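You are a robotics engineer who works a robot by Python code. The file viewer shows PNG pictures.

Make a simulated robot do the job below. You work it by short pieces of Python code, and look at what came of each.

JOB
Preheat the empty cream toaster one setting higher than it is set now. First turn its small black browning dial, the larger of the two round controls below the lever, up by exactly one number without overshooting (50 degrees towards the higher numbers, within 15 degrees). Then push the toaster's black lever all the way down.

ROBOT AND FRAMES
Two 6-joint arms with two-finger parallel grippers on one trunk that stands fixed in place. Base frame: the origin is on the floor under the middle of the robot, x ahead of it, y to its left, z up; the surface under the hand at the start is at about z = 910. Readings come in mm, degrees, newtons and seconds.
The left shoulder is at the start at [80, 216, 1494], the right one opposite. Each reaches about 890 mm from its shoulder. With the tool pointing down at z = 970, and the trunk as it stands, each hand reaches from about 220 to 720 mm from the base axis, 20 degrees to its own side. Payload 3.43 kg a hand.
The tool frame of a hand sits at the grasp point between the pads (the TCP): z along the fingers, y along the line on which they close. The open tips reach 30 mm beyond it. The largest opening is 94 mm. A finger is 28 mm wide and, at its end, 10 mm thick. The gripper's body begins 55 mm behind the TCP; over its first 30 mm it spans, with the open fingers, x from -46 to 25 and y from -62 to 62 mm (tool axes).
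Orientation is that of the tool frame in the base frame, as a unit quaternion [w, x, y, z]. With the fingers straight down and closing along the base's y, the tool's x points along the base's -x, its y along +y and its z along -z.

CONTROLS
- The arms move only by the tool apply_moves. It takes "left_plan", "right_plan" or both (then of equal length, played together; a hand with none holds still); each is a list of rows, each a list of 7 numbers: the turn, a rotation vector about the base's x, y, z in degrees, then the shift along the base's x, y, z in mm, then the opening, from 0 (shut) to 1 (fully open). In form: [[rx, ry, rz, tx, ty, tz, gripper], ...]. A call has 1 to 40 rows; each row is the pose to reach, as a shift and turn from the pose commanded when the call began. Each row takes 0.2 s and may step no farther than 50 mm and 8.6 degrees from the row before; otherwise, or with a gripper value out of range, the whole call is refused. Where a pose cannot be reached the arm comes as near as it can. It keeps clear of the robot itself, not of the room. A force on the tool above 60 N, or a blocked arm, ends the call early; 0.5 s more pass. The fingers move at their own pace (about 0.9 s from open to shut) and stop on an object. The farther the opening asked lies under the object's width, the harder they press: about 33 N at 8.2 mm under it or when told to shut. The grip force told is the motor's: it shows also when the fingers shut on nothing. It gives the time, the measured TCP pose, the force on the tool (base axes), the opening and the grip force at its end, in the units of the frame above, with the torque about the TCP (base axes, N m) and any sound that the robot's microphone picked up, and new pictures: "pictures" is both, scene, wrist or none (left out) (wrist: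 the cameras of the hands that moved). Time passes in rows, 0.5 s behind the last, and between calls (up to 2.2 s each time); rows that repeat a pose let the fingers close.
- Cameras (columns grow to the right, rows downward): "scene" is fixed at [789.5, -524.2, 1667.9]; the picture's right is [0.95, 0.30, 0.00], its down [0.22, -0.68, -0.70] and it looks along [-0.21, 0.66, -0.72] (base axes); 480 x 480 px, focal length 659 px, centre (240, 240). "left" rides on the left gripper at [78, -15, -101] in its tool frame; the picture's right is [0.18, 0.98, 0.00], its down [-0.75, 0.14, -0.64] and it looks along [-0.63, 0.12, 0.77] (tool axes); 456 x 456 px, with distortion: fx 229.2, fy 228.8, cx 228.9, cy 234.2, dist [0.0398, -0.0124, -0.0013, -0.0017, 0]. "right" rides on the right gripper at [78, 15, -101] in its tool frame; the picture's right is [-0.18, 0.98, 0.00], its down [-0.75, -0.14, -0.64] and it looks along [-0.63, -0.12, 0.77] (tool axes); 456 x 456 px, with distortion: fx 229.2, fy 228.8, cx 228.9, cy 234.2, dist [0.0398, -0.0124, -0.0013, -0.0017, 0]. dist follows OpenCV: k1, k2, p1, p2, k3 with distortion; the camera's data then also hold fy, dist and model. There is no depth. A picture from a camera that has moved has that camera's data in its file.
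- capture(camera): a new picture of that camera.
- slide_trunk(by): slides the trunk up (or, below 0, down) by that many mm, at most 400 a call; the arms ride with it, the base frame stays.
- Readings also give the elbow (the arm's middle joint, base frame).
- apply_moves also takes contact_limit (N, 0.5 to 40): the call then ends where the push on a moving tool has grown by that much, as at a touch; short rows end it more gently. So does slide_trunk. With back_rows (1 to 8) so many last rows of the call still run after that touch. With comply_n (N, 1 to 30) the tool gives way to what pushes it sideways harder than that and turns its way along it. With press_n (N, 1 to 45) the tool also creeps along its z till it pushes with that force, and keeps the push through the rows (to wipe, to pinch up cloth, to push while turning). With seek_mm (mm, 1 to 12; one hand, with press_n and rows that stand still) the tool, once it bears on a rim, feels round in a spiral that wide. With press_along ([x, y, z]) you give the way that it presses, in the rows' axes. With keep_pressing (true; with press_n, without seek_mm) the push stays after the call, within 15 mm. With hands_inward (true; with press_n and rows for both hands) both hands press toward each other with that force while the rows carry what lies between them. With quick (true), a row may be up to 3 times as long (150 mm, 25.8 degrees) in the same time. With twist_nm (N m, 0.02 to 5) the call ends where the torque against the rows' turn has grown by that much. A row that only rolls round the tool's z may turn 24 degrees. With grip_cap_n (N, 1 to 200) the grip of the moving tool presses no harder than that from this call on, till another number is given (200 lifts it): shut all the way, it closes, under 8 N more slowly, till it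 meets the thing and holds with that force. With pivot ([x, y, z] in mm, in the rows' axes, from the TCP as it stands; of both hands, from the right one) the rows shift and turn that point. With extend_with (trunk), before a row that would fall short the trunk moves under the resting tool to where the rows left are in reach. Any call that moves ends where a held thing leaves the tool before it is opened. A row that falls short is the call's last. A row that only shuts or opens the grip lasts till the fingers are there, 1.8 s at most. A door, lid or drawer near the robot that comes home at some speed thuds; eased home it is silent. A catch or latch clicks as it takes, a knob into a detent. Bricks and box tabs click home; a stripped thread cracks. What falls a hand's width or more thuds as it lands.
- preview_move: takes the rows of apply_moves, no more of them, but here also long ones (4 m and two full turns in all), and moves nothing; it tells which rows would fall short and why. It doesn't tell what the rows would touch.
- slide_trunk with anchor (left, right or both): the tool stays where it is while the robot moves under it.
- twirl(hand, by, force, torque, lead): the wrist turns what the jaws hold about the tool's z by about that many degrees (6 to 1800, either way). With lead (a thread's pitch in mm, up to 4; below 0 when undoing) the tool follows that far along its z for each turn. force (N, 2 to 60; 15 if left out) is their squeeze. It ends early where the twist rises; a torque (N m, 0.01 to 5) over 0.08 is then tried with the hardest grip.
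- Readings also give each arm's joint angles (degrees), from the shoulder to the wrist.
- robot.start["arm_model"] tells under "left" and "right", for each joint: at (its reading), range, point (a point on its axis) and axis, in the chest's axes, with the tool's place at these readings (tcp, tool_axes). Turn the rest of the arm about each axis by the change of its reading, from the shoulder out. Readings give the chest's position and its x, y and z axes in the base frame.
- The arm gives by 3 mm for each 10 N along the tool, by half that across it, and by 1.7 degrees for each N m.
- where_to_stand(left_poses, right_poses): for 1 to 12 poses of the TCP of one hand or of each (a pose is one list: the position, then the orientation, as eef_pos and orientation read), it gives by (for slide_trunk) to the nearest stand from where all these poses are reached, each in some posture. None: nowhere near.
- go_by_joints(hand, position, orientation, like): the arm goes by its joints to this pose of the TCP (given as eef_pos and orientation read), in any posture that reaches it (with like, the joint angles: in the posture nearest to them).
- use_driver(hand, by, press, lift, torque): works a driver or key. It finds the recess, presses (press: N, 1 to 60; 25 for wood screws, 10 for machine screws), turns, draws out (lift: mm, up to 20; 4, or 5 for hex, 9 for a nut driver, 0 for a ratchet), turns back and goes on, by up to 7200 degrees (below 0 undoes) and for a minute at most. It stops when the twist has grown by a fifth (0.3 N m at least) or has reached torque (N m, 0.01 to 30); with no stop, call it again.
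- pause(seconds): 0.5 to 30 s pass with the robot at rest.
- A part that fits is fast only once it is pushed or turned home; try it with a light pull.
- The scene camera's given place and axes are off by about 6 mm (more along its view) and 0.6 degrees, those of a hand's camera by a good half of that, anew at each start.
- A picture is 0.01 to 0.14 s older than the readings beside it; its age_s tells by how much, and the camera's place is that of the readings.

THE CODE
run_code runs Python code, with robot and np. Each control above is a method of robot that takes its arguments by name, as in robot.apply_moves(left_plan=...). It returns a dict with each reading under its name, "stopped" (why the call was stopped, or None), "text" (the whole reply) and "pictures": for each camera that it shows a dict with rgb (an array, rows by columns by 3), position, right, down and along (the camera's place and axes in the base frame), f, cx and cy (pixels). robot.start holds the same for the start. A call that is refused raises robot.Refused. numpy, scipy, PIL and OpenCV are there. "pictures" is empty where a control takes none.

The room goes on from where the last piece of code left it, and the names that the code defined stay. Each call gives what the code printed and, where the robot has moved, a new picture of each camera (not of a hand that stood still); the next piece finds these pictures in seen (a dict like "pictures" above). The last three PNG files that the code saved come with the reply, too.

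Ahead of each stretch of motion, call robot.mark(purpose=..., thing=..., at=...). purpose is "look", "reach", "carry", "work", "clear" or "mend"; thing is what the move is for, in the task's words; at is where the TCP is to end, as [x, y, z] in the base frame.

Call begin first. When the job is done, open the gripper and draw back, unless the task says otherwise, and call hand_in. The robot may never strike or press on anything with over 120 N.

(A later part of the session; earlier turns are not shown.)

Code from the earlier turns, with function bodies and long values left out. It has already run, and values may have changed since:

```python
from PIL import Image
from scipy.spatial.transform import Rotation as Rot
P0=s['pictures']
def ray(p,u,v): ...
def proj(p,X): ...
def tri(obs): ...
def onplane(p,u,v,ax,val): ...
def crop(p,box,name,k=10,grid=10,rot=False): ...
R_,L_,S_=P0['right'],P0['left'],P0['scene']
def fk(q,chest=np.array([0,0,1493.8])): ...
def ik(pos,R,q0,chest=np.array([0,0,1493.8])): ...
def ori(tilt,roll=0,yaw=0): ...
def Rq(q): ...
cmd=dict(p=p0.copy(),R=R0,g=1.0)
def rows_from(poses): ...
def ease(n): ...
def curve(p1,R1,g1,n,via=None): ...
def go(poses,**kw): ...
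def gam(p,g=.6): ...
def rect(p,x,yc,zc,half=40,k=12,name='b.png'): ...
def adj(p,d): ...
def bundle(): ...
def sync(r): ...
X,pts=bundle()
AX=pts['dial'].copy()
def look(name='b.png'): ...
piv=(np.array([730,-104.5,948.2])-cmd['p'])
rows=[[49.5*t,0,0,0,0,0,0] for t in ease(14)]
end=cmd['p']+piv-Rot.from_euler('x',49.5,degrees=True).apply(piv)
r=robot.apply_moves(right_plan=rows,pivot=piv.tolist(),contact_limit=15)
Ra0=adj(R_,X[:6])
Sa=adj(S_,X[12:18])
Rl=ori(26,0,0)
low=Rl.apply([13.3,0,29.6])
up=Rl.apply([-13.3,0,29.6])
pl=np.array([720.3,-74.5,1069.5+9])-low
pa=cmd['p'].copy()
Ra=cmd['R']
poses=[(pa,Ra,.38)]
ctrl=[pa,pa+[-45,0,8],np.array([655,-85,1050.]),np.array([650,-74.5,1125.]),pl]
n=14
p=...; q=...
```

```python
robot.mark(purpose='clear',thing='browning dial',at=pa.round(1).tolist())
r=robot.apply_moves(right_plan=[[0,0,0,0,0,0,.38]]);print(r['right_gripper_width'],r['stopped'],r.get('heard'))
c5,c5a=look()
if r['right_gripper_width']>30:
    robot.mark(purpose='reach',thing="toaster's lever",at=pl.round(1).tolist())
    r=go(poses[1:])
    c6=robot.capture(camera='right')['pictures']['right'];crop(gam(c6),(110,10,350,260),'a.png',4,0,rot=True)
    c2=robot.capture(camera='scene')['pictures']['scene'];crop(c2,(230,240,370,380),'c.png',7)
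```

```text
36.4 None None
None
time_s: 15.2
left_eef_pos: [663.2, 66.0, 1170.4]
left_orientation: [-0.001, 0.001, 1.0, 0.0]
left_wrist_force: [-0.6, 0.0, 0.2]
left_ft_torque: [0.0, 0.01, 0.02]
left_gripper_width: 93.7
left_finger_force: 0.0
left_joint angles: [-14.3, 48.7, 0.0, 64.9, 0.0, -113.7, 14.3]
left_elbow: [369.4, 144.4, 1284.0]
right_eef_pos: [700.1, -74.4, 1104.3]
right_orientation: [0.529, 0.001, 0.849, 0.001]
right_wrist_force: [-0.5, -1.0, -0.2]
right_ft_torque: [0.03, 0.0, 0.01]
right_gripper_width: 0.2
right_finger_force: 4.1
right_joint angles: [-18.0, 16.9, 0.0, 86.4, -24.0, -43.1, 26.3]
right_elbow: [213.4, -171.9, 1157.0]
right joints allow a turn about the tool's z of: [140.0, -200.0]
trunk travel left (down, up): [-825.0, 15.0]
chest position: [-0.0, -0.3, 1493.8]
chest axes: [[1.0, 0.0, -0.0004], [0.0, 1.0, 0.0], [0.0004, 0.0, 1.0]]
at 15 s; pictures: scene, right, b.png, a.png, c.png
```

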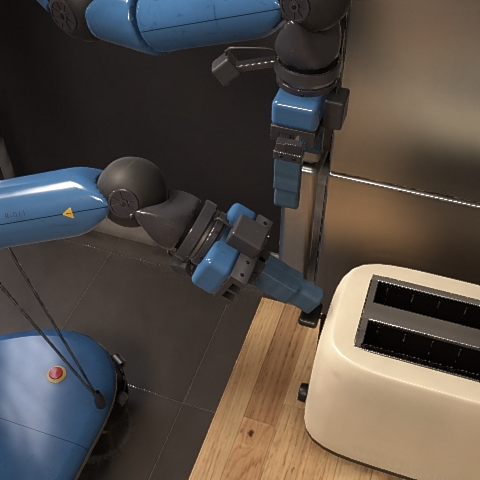

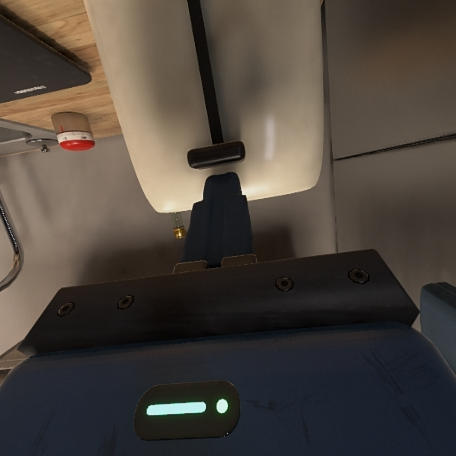

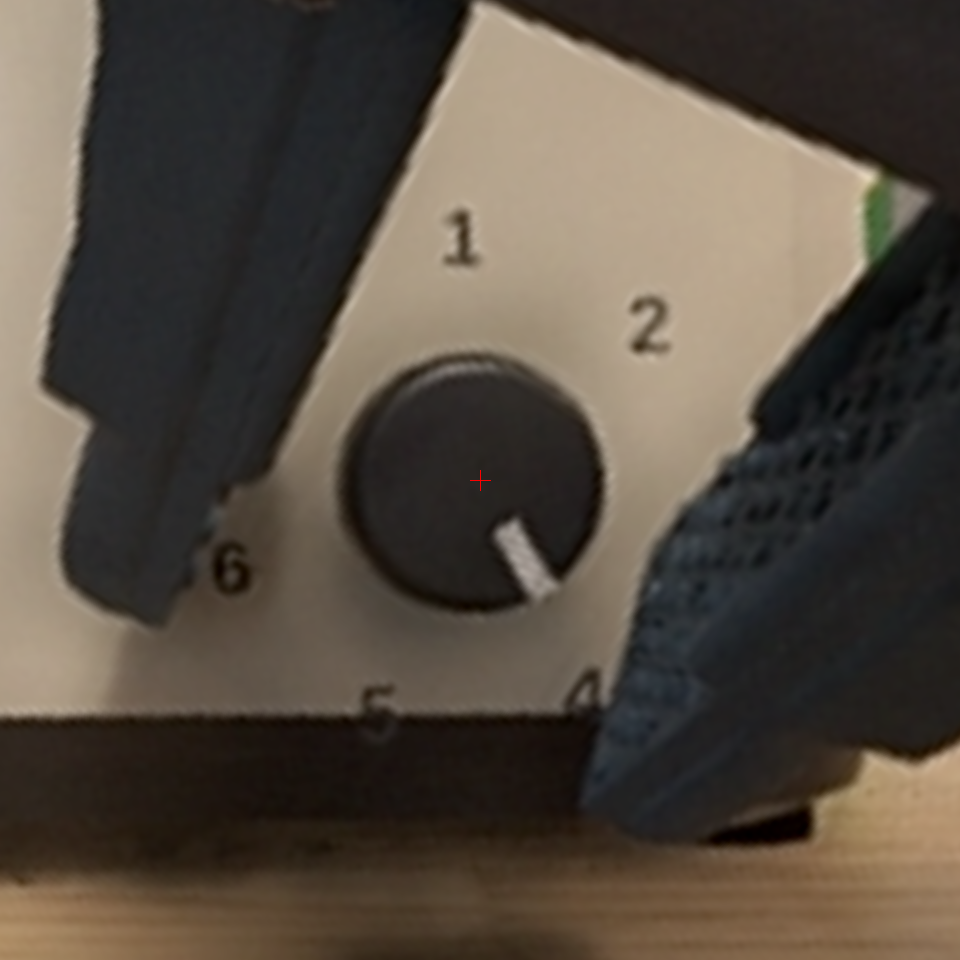

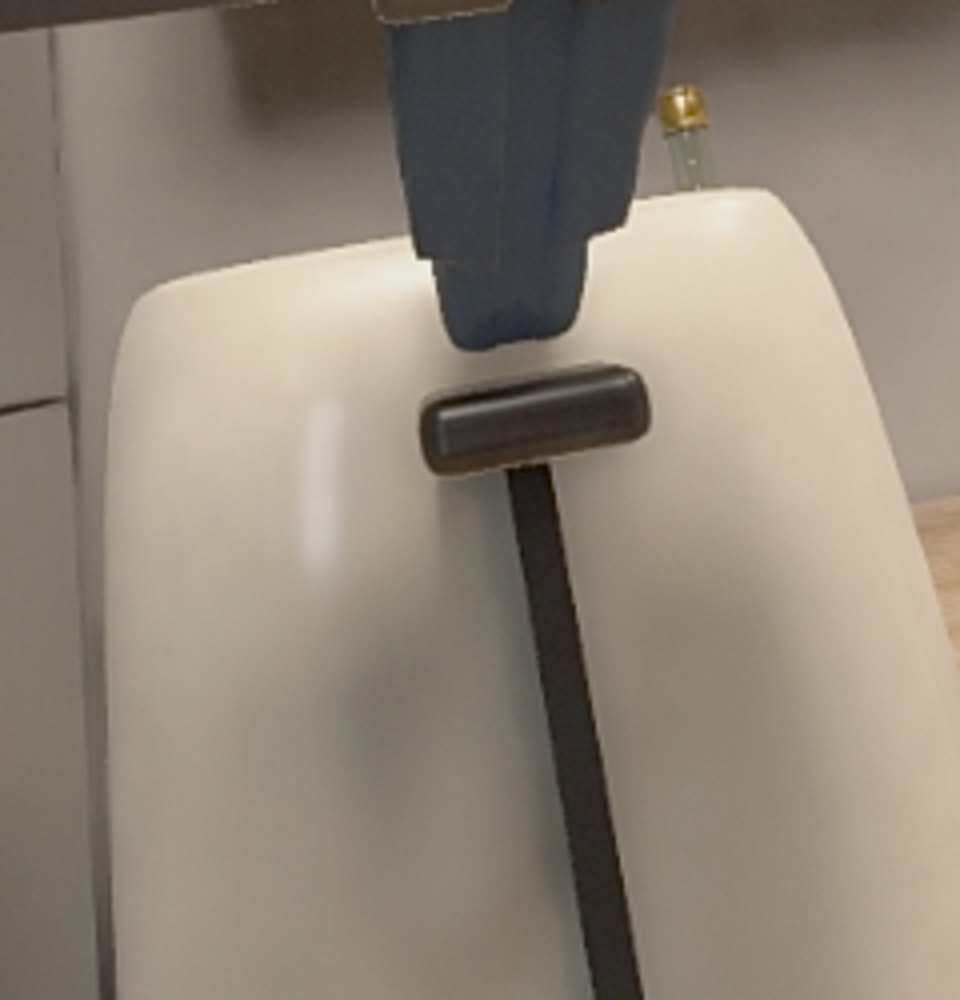

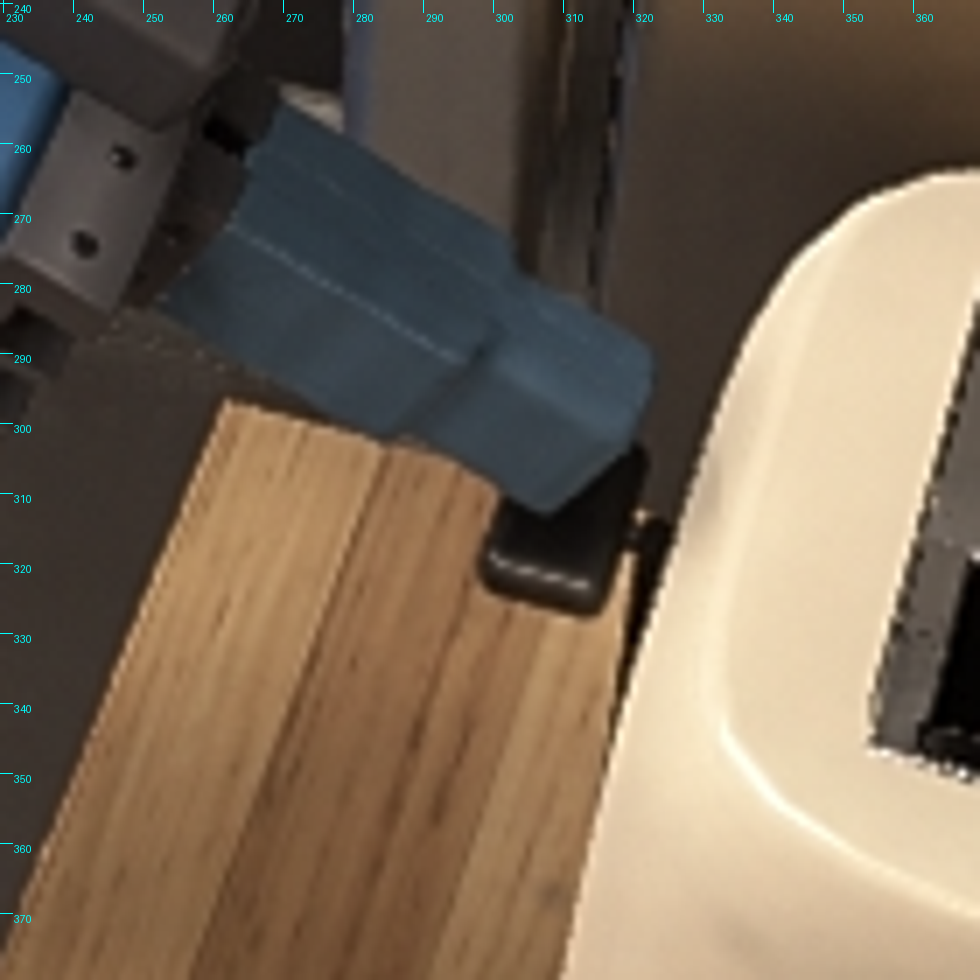

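```python
sync(r)
zs=list(np.arange(5,66,5))+[69,72.5,75.5]+list(np.arange(78,95,2))
robot.mark(purpose='work',thing="toaster's lever",at=(cmd['p']-[0,0,90]).round(1).tolist())
r=robot.apply_moves(right_plan=[[0,0,0,0,0,-float(z),0] for z in zs],contact_limit=16)
print(r['stopped'],r['text'])
c7=robot.capture(camera='right')['pictures']['right'];crop(gam(c7),(110,10,350,260),'a.png',4,0,rot=True)
c2=robot.capture(camera='scene')['pictures']['scene'];crop(c2,(230,290,370,430),'c.png',7)
```

```text
stopped in row 25 (right hand): the force on the tool changed by as much as was asked; the commanded pose now lies on the row's line, as far along as the tool got time_s: 20.9
left_eef_pos: [663.1, 66.2, 1170.6]
left_orientation: [-0.001, 0.001, 1.0, 0.0]
left_wrist_force: [-0.5, 0.5, 0.2]
left_ft_torque: [-0.01, 0.0, -0.04]
left_gripper_width: 93.7
left_finger_force: 0.1
left_joint angles: [-14.3, 48.7, 0.0, 64.9, 0.0, -113.7, 14.3]
left_elbow: [367.5, 140.8, 1283.3]
right_eef_pos: [701.8, -73.2, 1022.5]
right_orientation: [0.535, -0.002, 0.845, 0.001]
right_wrist_force: [0.4, -0.1, 3.8]
right_ft_torque: [0.03, -0.1, 0.04]
right_gripper_width: 0.2
right_finger_force: 4.2
right_joint angles: [-18.0, 17.2, 0.0, 70.7, -35.2, -28.9, 39.4]
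right_elbow: [215.1, -175.0, 1160.0]
right joints allow a turn about the tool's z of: [130.0, -210.0]
trunk travel left (down, up): [-825.0, 15.0]
chest position: [-0.2, -0.2, 1493.7]
chest axes: [[1.0, 0.0, -0.0001], [0.0, 1.0, -0.0001], [0.0001, 0.0001, 1.0]]
stopped in row 25 (right hand): the force on the tool changed by as much as was asked; the commanded pose now lies on the row's line, as far along as the tool got
at 21 s; pictures: scene, right, a.png, c.png
```

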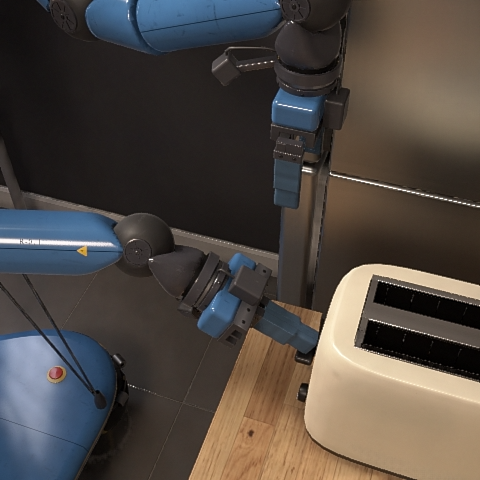

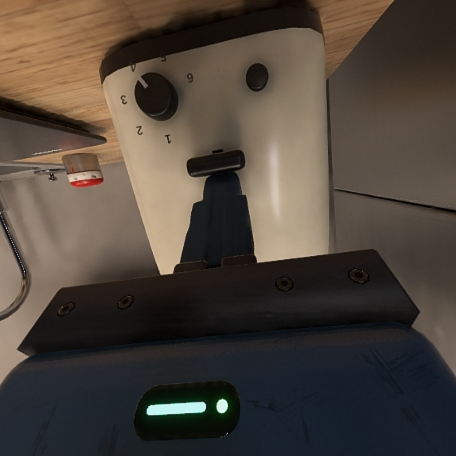

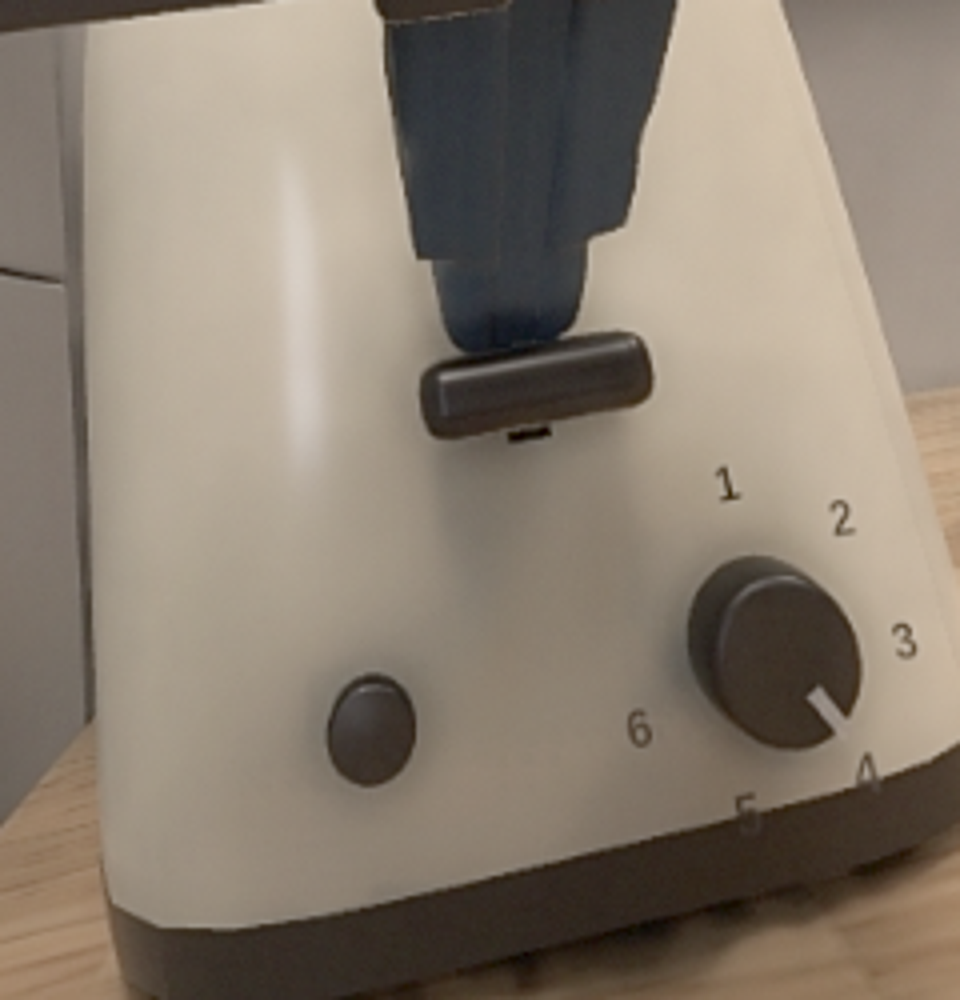

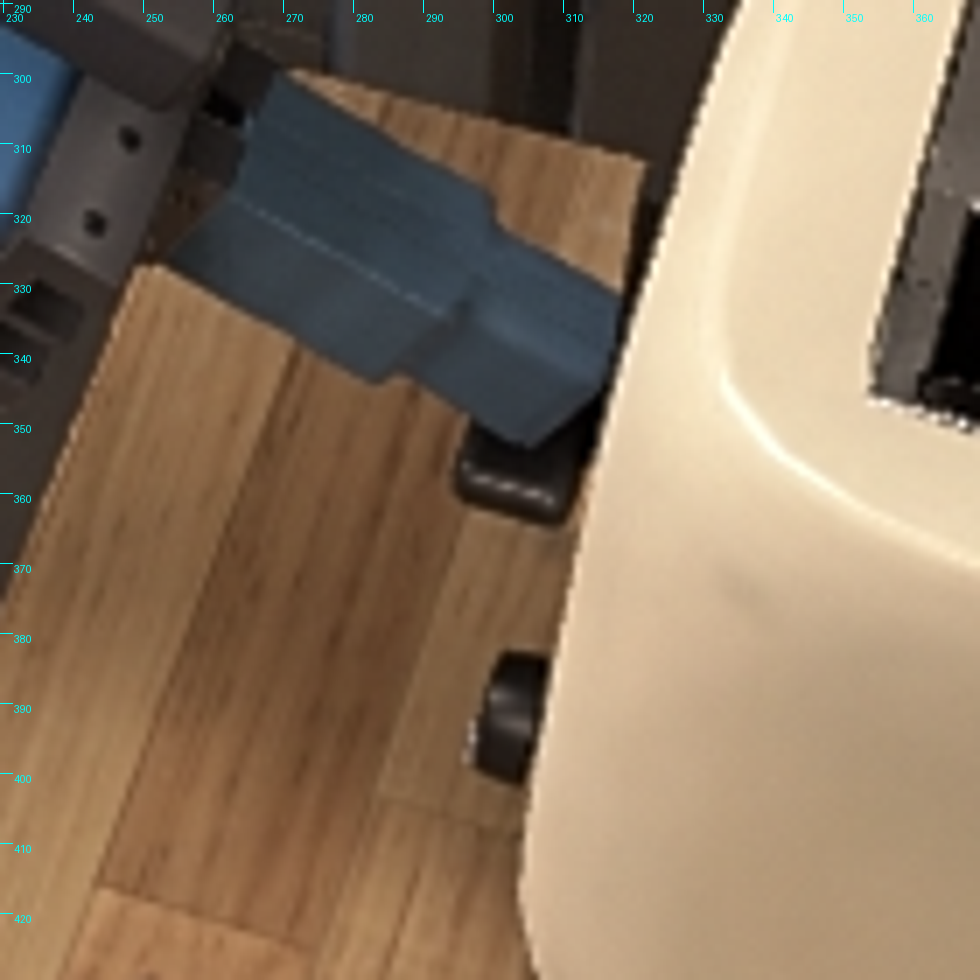

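```python
r7=r
c7a=adj(c7,X[:6]);c6a=adj(c6,X[:6])
def unrot(u,v): return (110+(960-u)/4-.5,10+(1000-v)/4-.5)
print('lever up front centre',onplane(c6a,*unrot(537,420),0,713))
print('lever now front centre',onplane(c7a,*unrot(538,387),0,713))
print('slot bottom',onplane(c7a,*unrot(530,439),0,735.7))
print('lever up top/bot',onplane(c6a,*unrot(533,378),0,722),onplane(c6a,*unrot(540,461),0,714))
print('scene lever front-right corner',onplane(Sa,298.5,319.5,1,-88.7),onplane(Sa,294.8,357,1,-88.7))
a=np.hstack([P0['scene']['rgb'][255:480,290:480],c2['rgb'][255:480,290:480]])
Image.fromarray(np.uint8(255*(a/255.)**.7)).resize((1330,787),Image.BICUBIC).save('c.png')
rect(c7a,735.7,-75,985,half=45,k=10)
print({k:v for k,v in r.items() if k not in('pictures','text')}.keys())
```

```text
lever up front centre [ 713.   -75.1 1068.7]
lever now front centre [713.  -74.9 992.1]
slot bottom [735.7 -75.1 983.4]
lever up top/bot [ 722.   -76.7 1073.7] [ 714.   -74.7 1063.3]
scene lever front-right corner [ 712.5  -88.7 1069. ] [712.6 -88.7 993.8]
dict_keys(['stopped', 'time_s', 'left_eef_pos', 'left_orientation', 'left_wrist_force', 'left_ft_torque', 'left_gripper_width', 'left_finger_force', 'left_joint angles', 'left_elbow', 'right_eef_pos', 'right_orientation', 'right_wrist_force', 'right_ft_torque', 'right_gripper_width', 'right_finger_force', 'right_joint angles', 'right_elbow', "right joints allow a turn about the tool's z of", 'trunk travel left (down, up)', 'chest position', 'chest axes', 'stopped in row 25 (right hand)'])
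at 21 s; pictures: c.png, b.png
```

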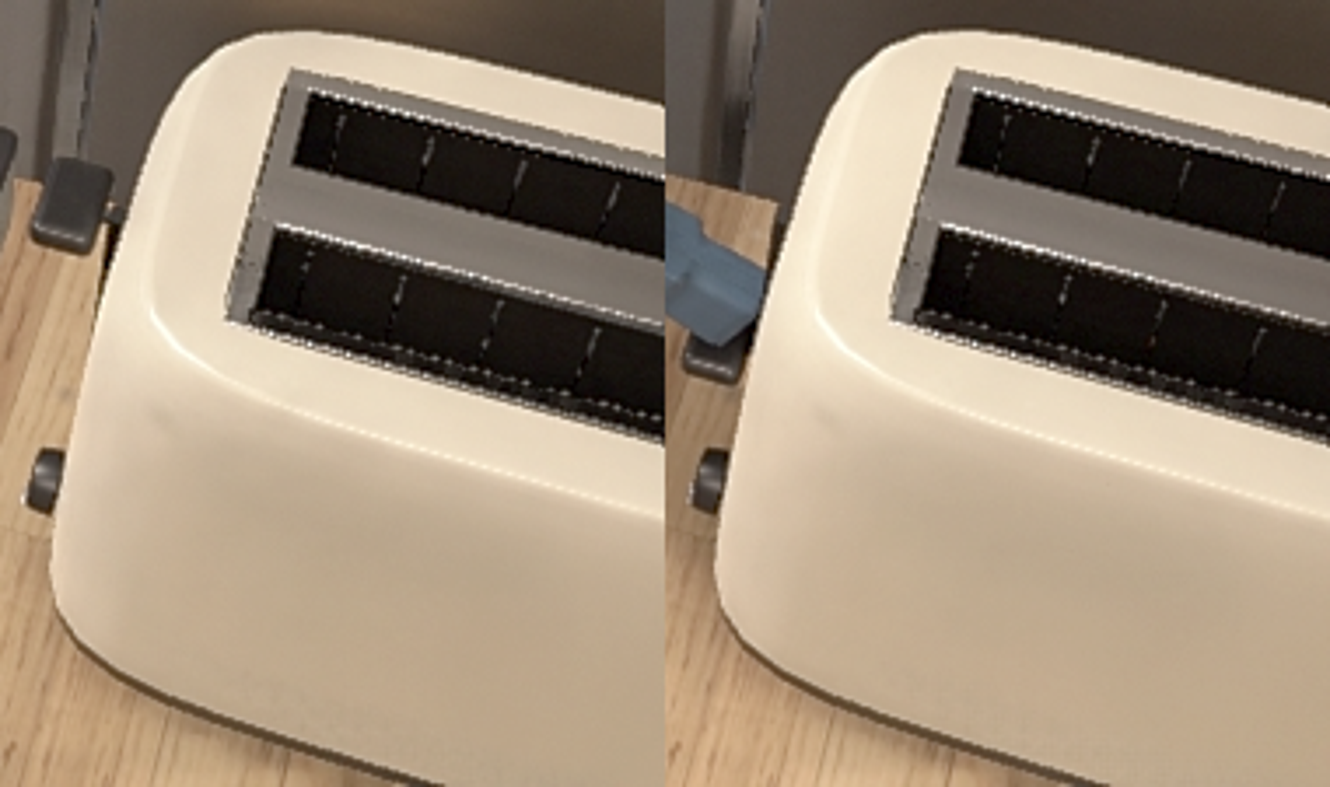

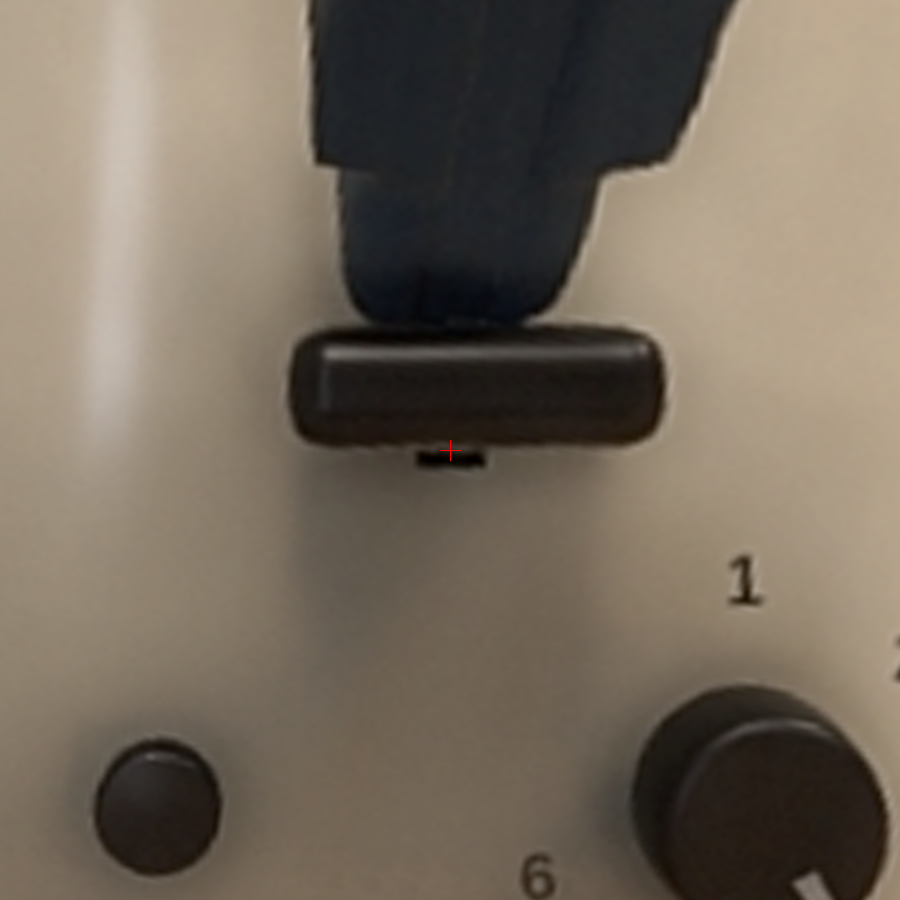

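```python
sync(r)
robot.mark(purpose='clear',thing="toaster's lever",at=(cmd['p']+[-2,0,15]).round(1).tolist())
r=robot.apply_moves(right_plan=[[0,0,0,-.7,0,4,0],[0,0,0,-1.5,0,10,0],[0,0,0,-2,0,15,0]])
print(r['stopped'],r['text'])
c8=robot.capture(camera='right')['pictures']['right'];rect(adj(c8,X[:6]),713,-75,992,half=45,k=10)
```

```text
None time_s: 21.8
left_eef_pos: [662.6, 66.1, 1171.0]
left_orientation: [-0.001, 0.001, 1.0, 0.0]
left_wrist_force: [0.0, -0.2, 0.0]
left_ft_torque: [0.01, 0.02, -0.01]
left_gripper_width: 93.7
left_finger_force: 0.0
left_joint angles: [-14.3, 48.7, 0.0, 64.9, 0.0, -113.7, 14.3]
left_elbow: [367.5, 142.1, 1283.6]
right_eef_pos: [697.8, -73.9, 1035.5]
right_orientation: [0.527, 0.003, 0.85, -0.001]
right_wrist_force: [0.6, 0.6, -0.8]
right_ft_torque: [-0.01, -0.01, -0.02]
right_gripper_width: 0.2
right_finger_force: 3.8
right_joint angles: [-18.2, 16.6, 0.0, 74.6, -31.6, -32.9, 35.9]
right_elbow: [211.3, -172.9, 1158.9]
right joints allow a turn about the tool's z of: [130.0, -210.0]
trunk travel left (down, up): [-825.0, 15.0]
chest position: [0.1, 0.6, 1493.6]
chest axes: [[1.0, 0.0, 0.0002], [0.0, 1.0, 0.0], [-0.0002, 0.0, 1.0]]
at 22 s; pictures: scene, right, b.png
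```

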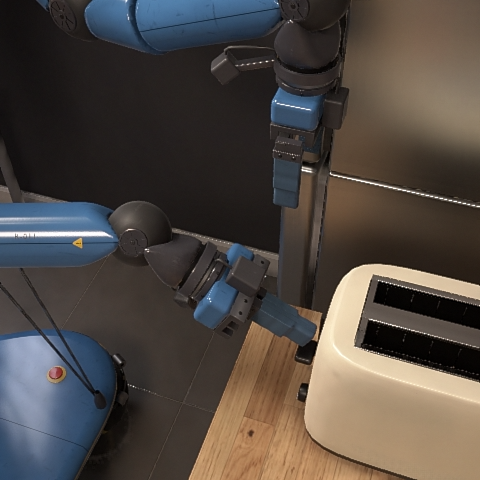

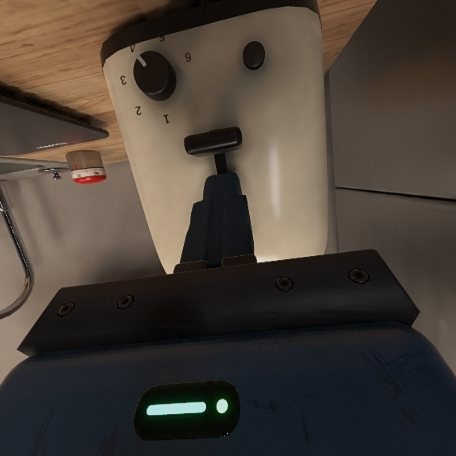

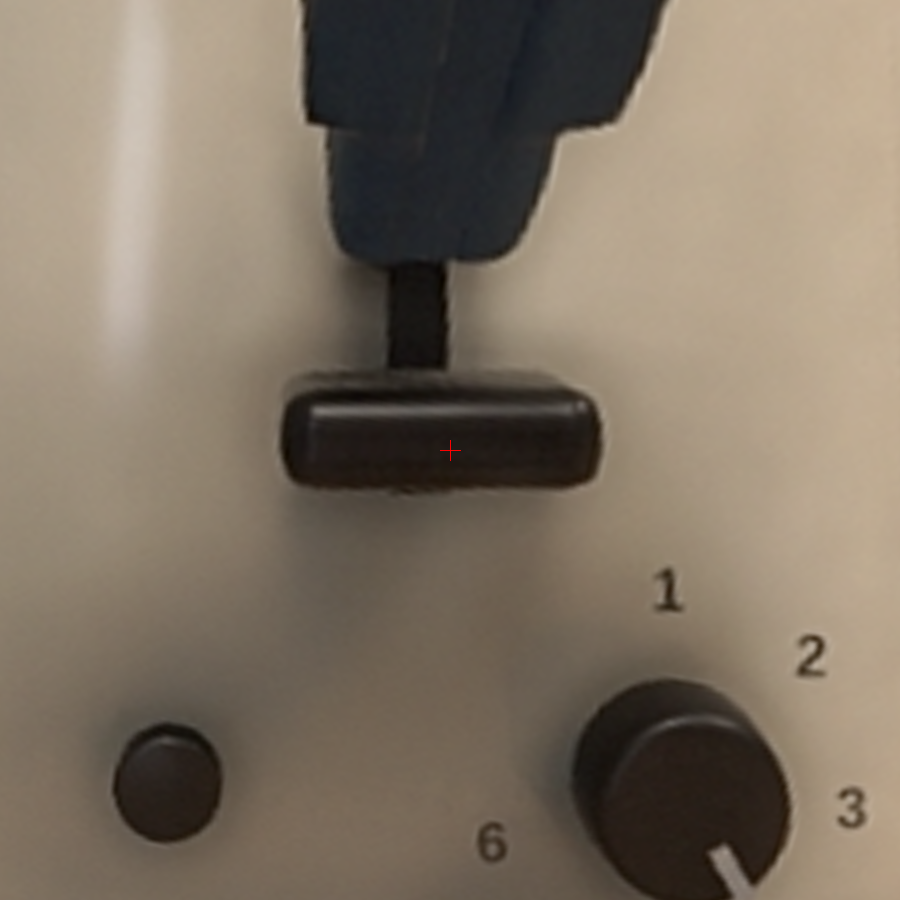

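```python
sync(r);cmd['g']=0
pe=cmd['p']+[-100,-45,30]
robot.mark(purpose='clear',thing='toaster',at=pe.round(1).tolist())
r=go(curve(pe,cmd['R'],1.0,6))
c9=robot.capture(camera='right')['pictures']['right'];c9a=adj(c9,X[:6])
rect(c9a,724.5,-85,985,half=65,k=7)
c2=robot.capture(camera='scene')['pictures']['scene']
a=np.hstack([P0['scene']['rgb'][255:480,280:480],c2['rgb'][255:480,280:480]])
Image.fromarray(np.uint8(255*(a/255.)**.7)).resize((1400,787),Image.BICUBIC).save('c.png')
```

```text
None
time_s: 23.4
left_eef_pos: [663.0, 66.0, 1170.6]
left_orientation: [-0.001, 0.001, 1.0, 0.0]
left_wrist_force: [0.3, -0.4, -0.3]
left_ft_torque: [0.0, 0.0, 0.01]
left_gripper_width: 93.7
left_finger_force: 0.0
left_joint angles: [-14.3, 48.7, 0.0, 64.9, 0.0, -113.7, 14.3]
left_elbow: [366.1, 142.2, 1283.9]
right_eef_pos: [598.1, -118.6, 1065.7]
right_orientation: [0.528, 0.003, 0.849, 0.001]
right_wrist_force: [-0.5, -0.1, -0.4]
right_ft_torque: [-0.02, 0.01, -0.01]
right_gripper_width: 94.0
right_finger_force: 0.0
right_joint angles: [-16.3, -1.2, 0.0, 102.5, -22.7, -40.8, 25.3]
right_elbow: [107.8, -207.3, 1131.6]
right joints allow a turn about the tool's z of: [140.0, -190.0]
trunk travel left (down, up): [-825.0, 15.0]
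chest position: [0.0, 0.7, 1493.2]
chest axes: [[1.0, 0.0, -0.0003], [0.0, 1.0, 0.0], [0.0003, 0.0, 1.0]]
at 23 s; pictures: scene, right, b.png, c.png
```

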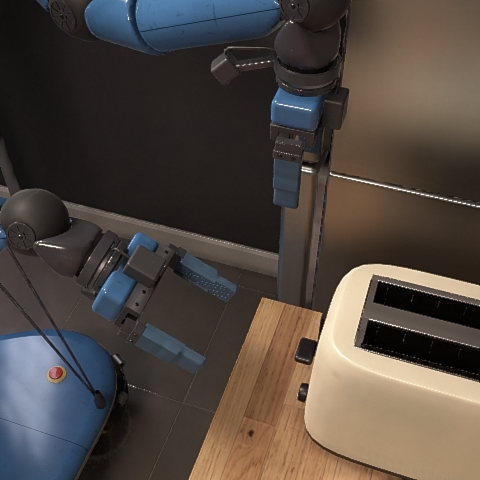

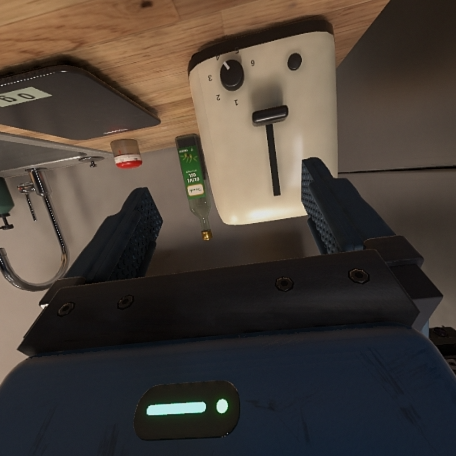

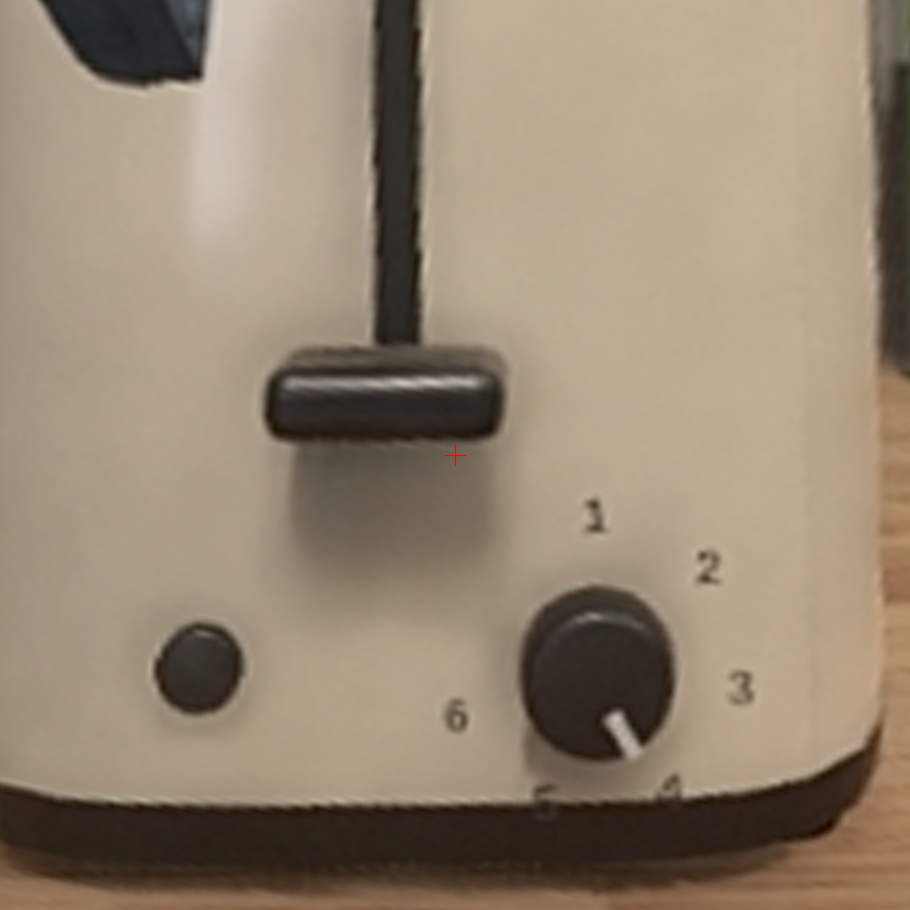

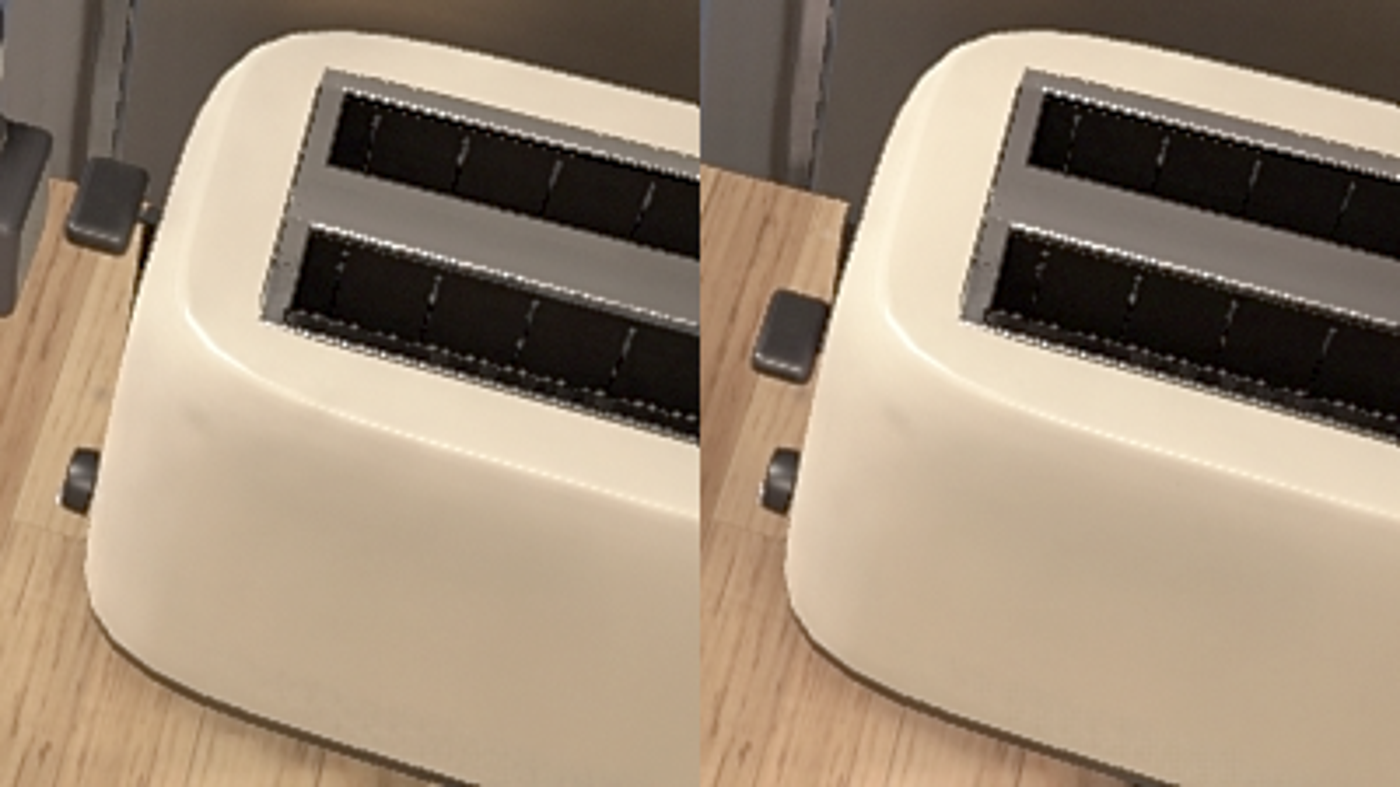

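Request:
hand_in()

```text
Handed in.
```

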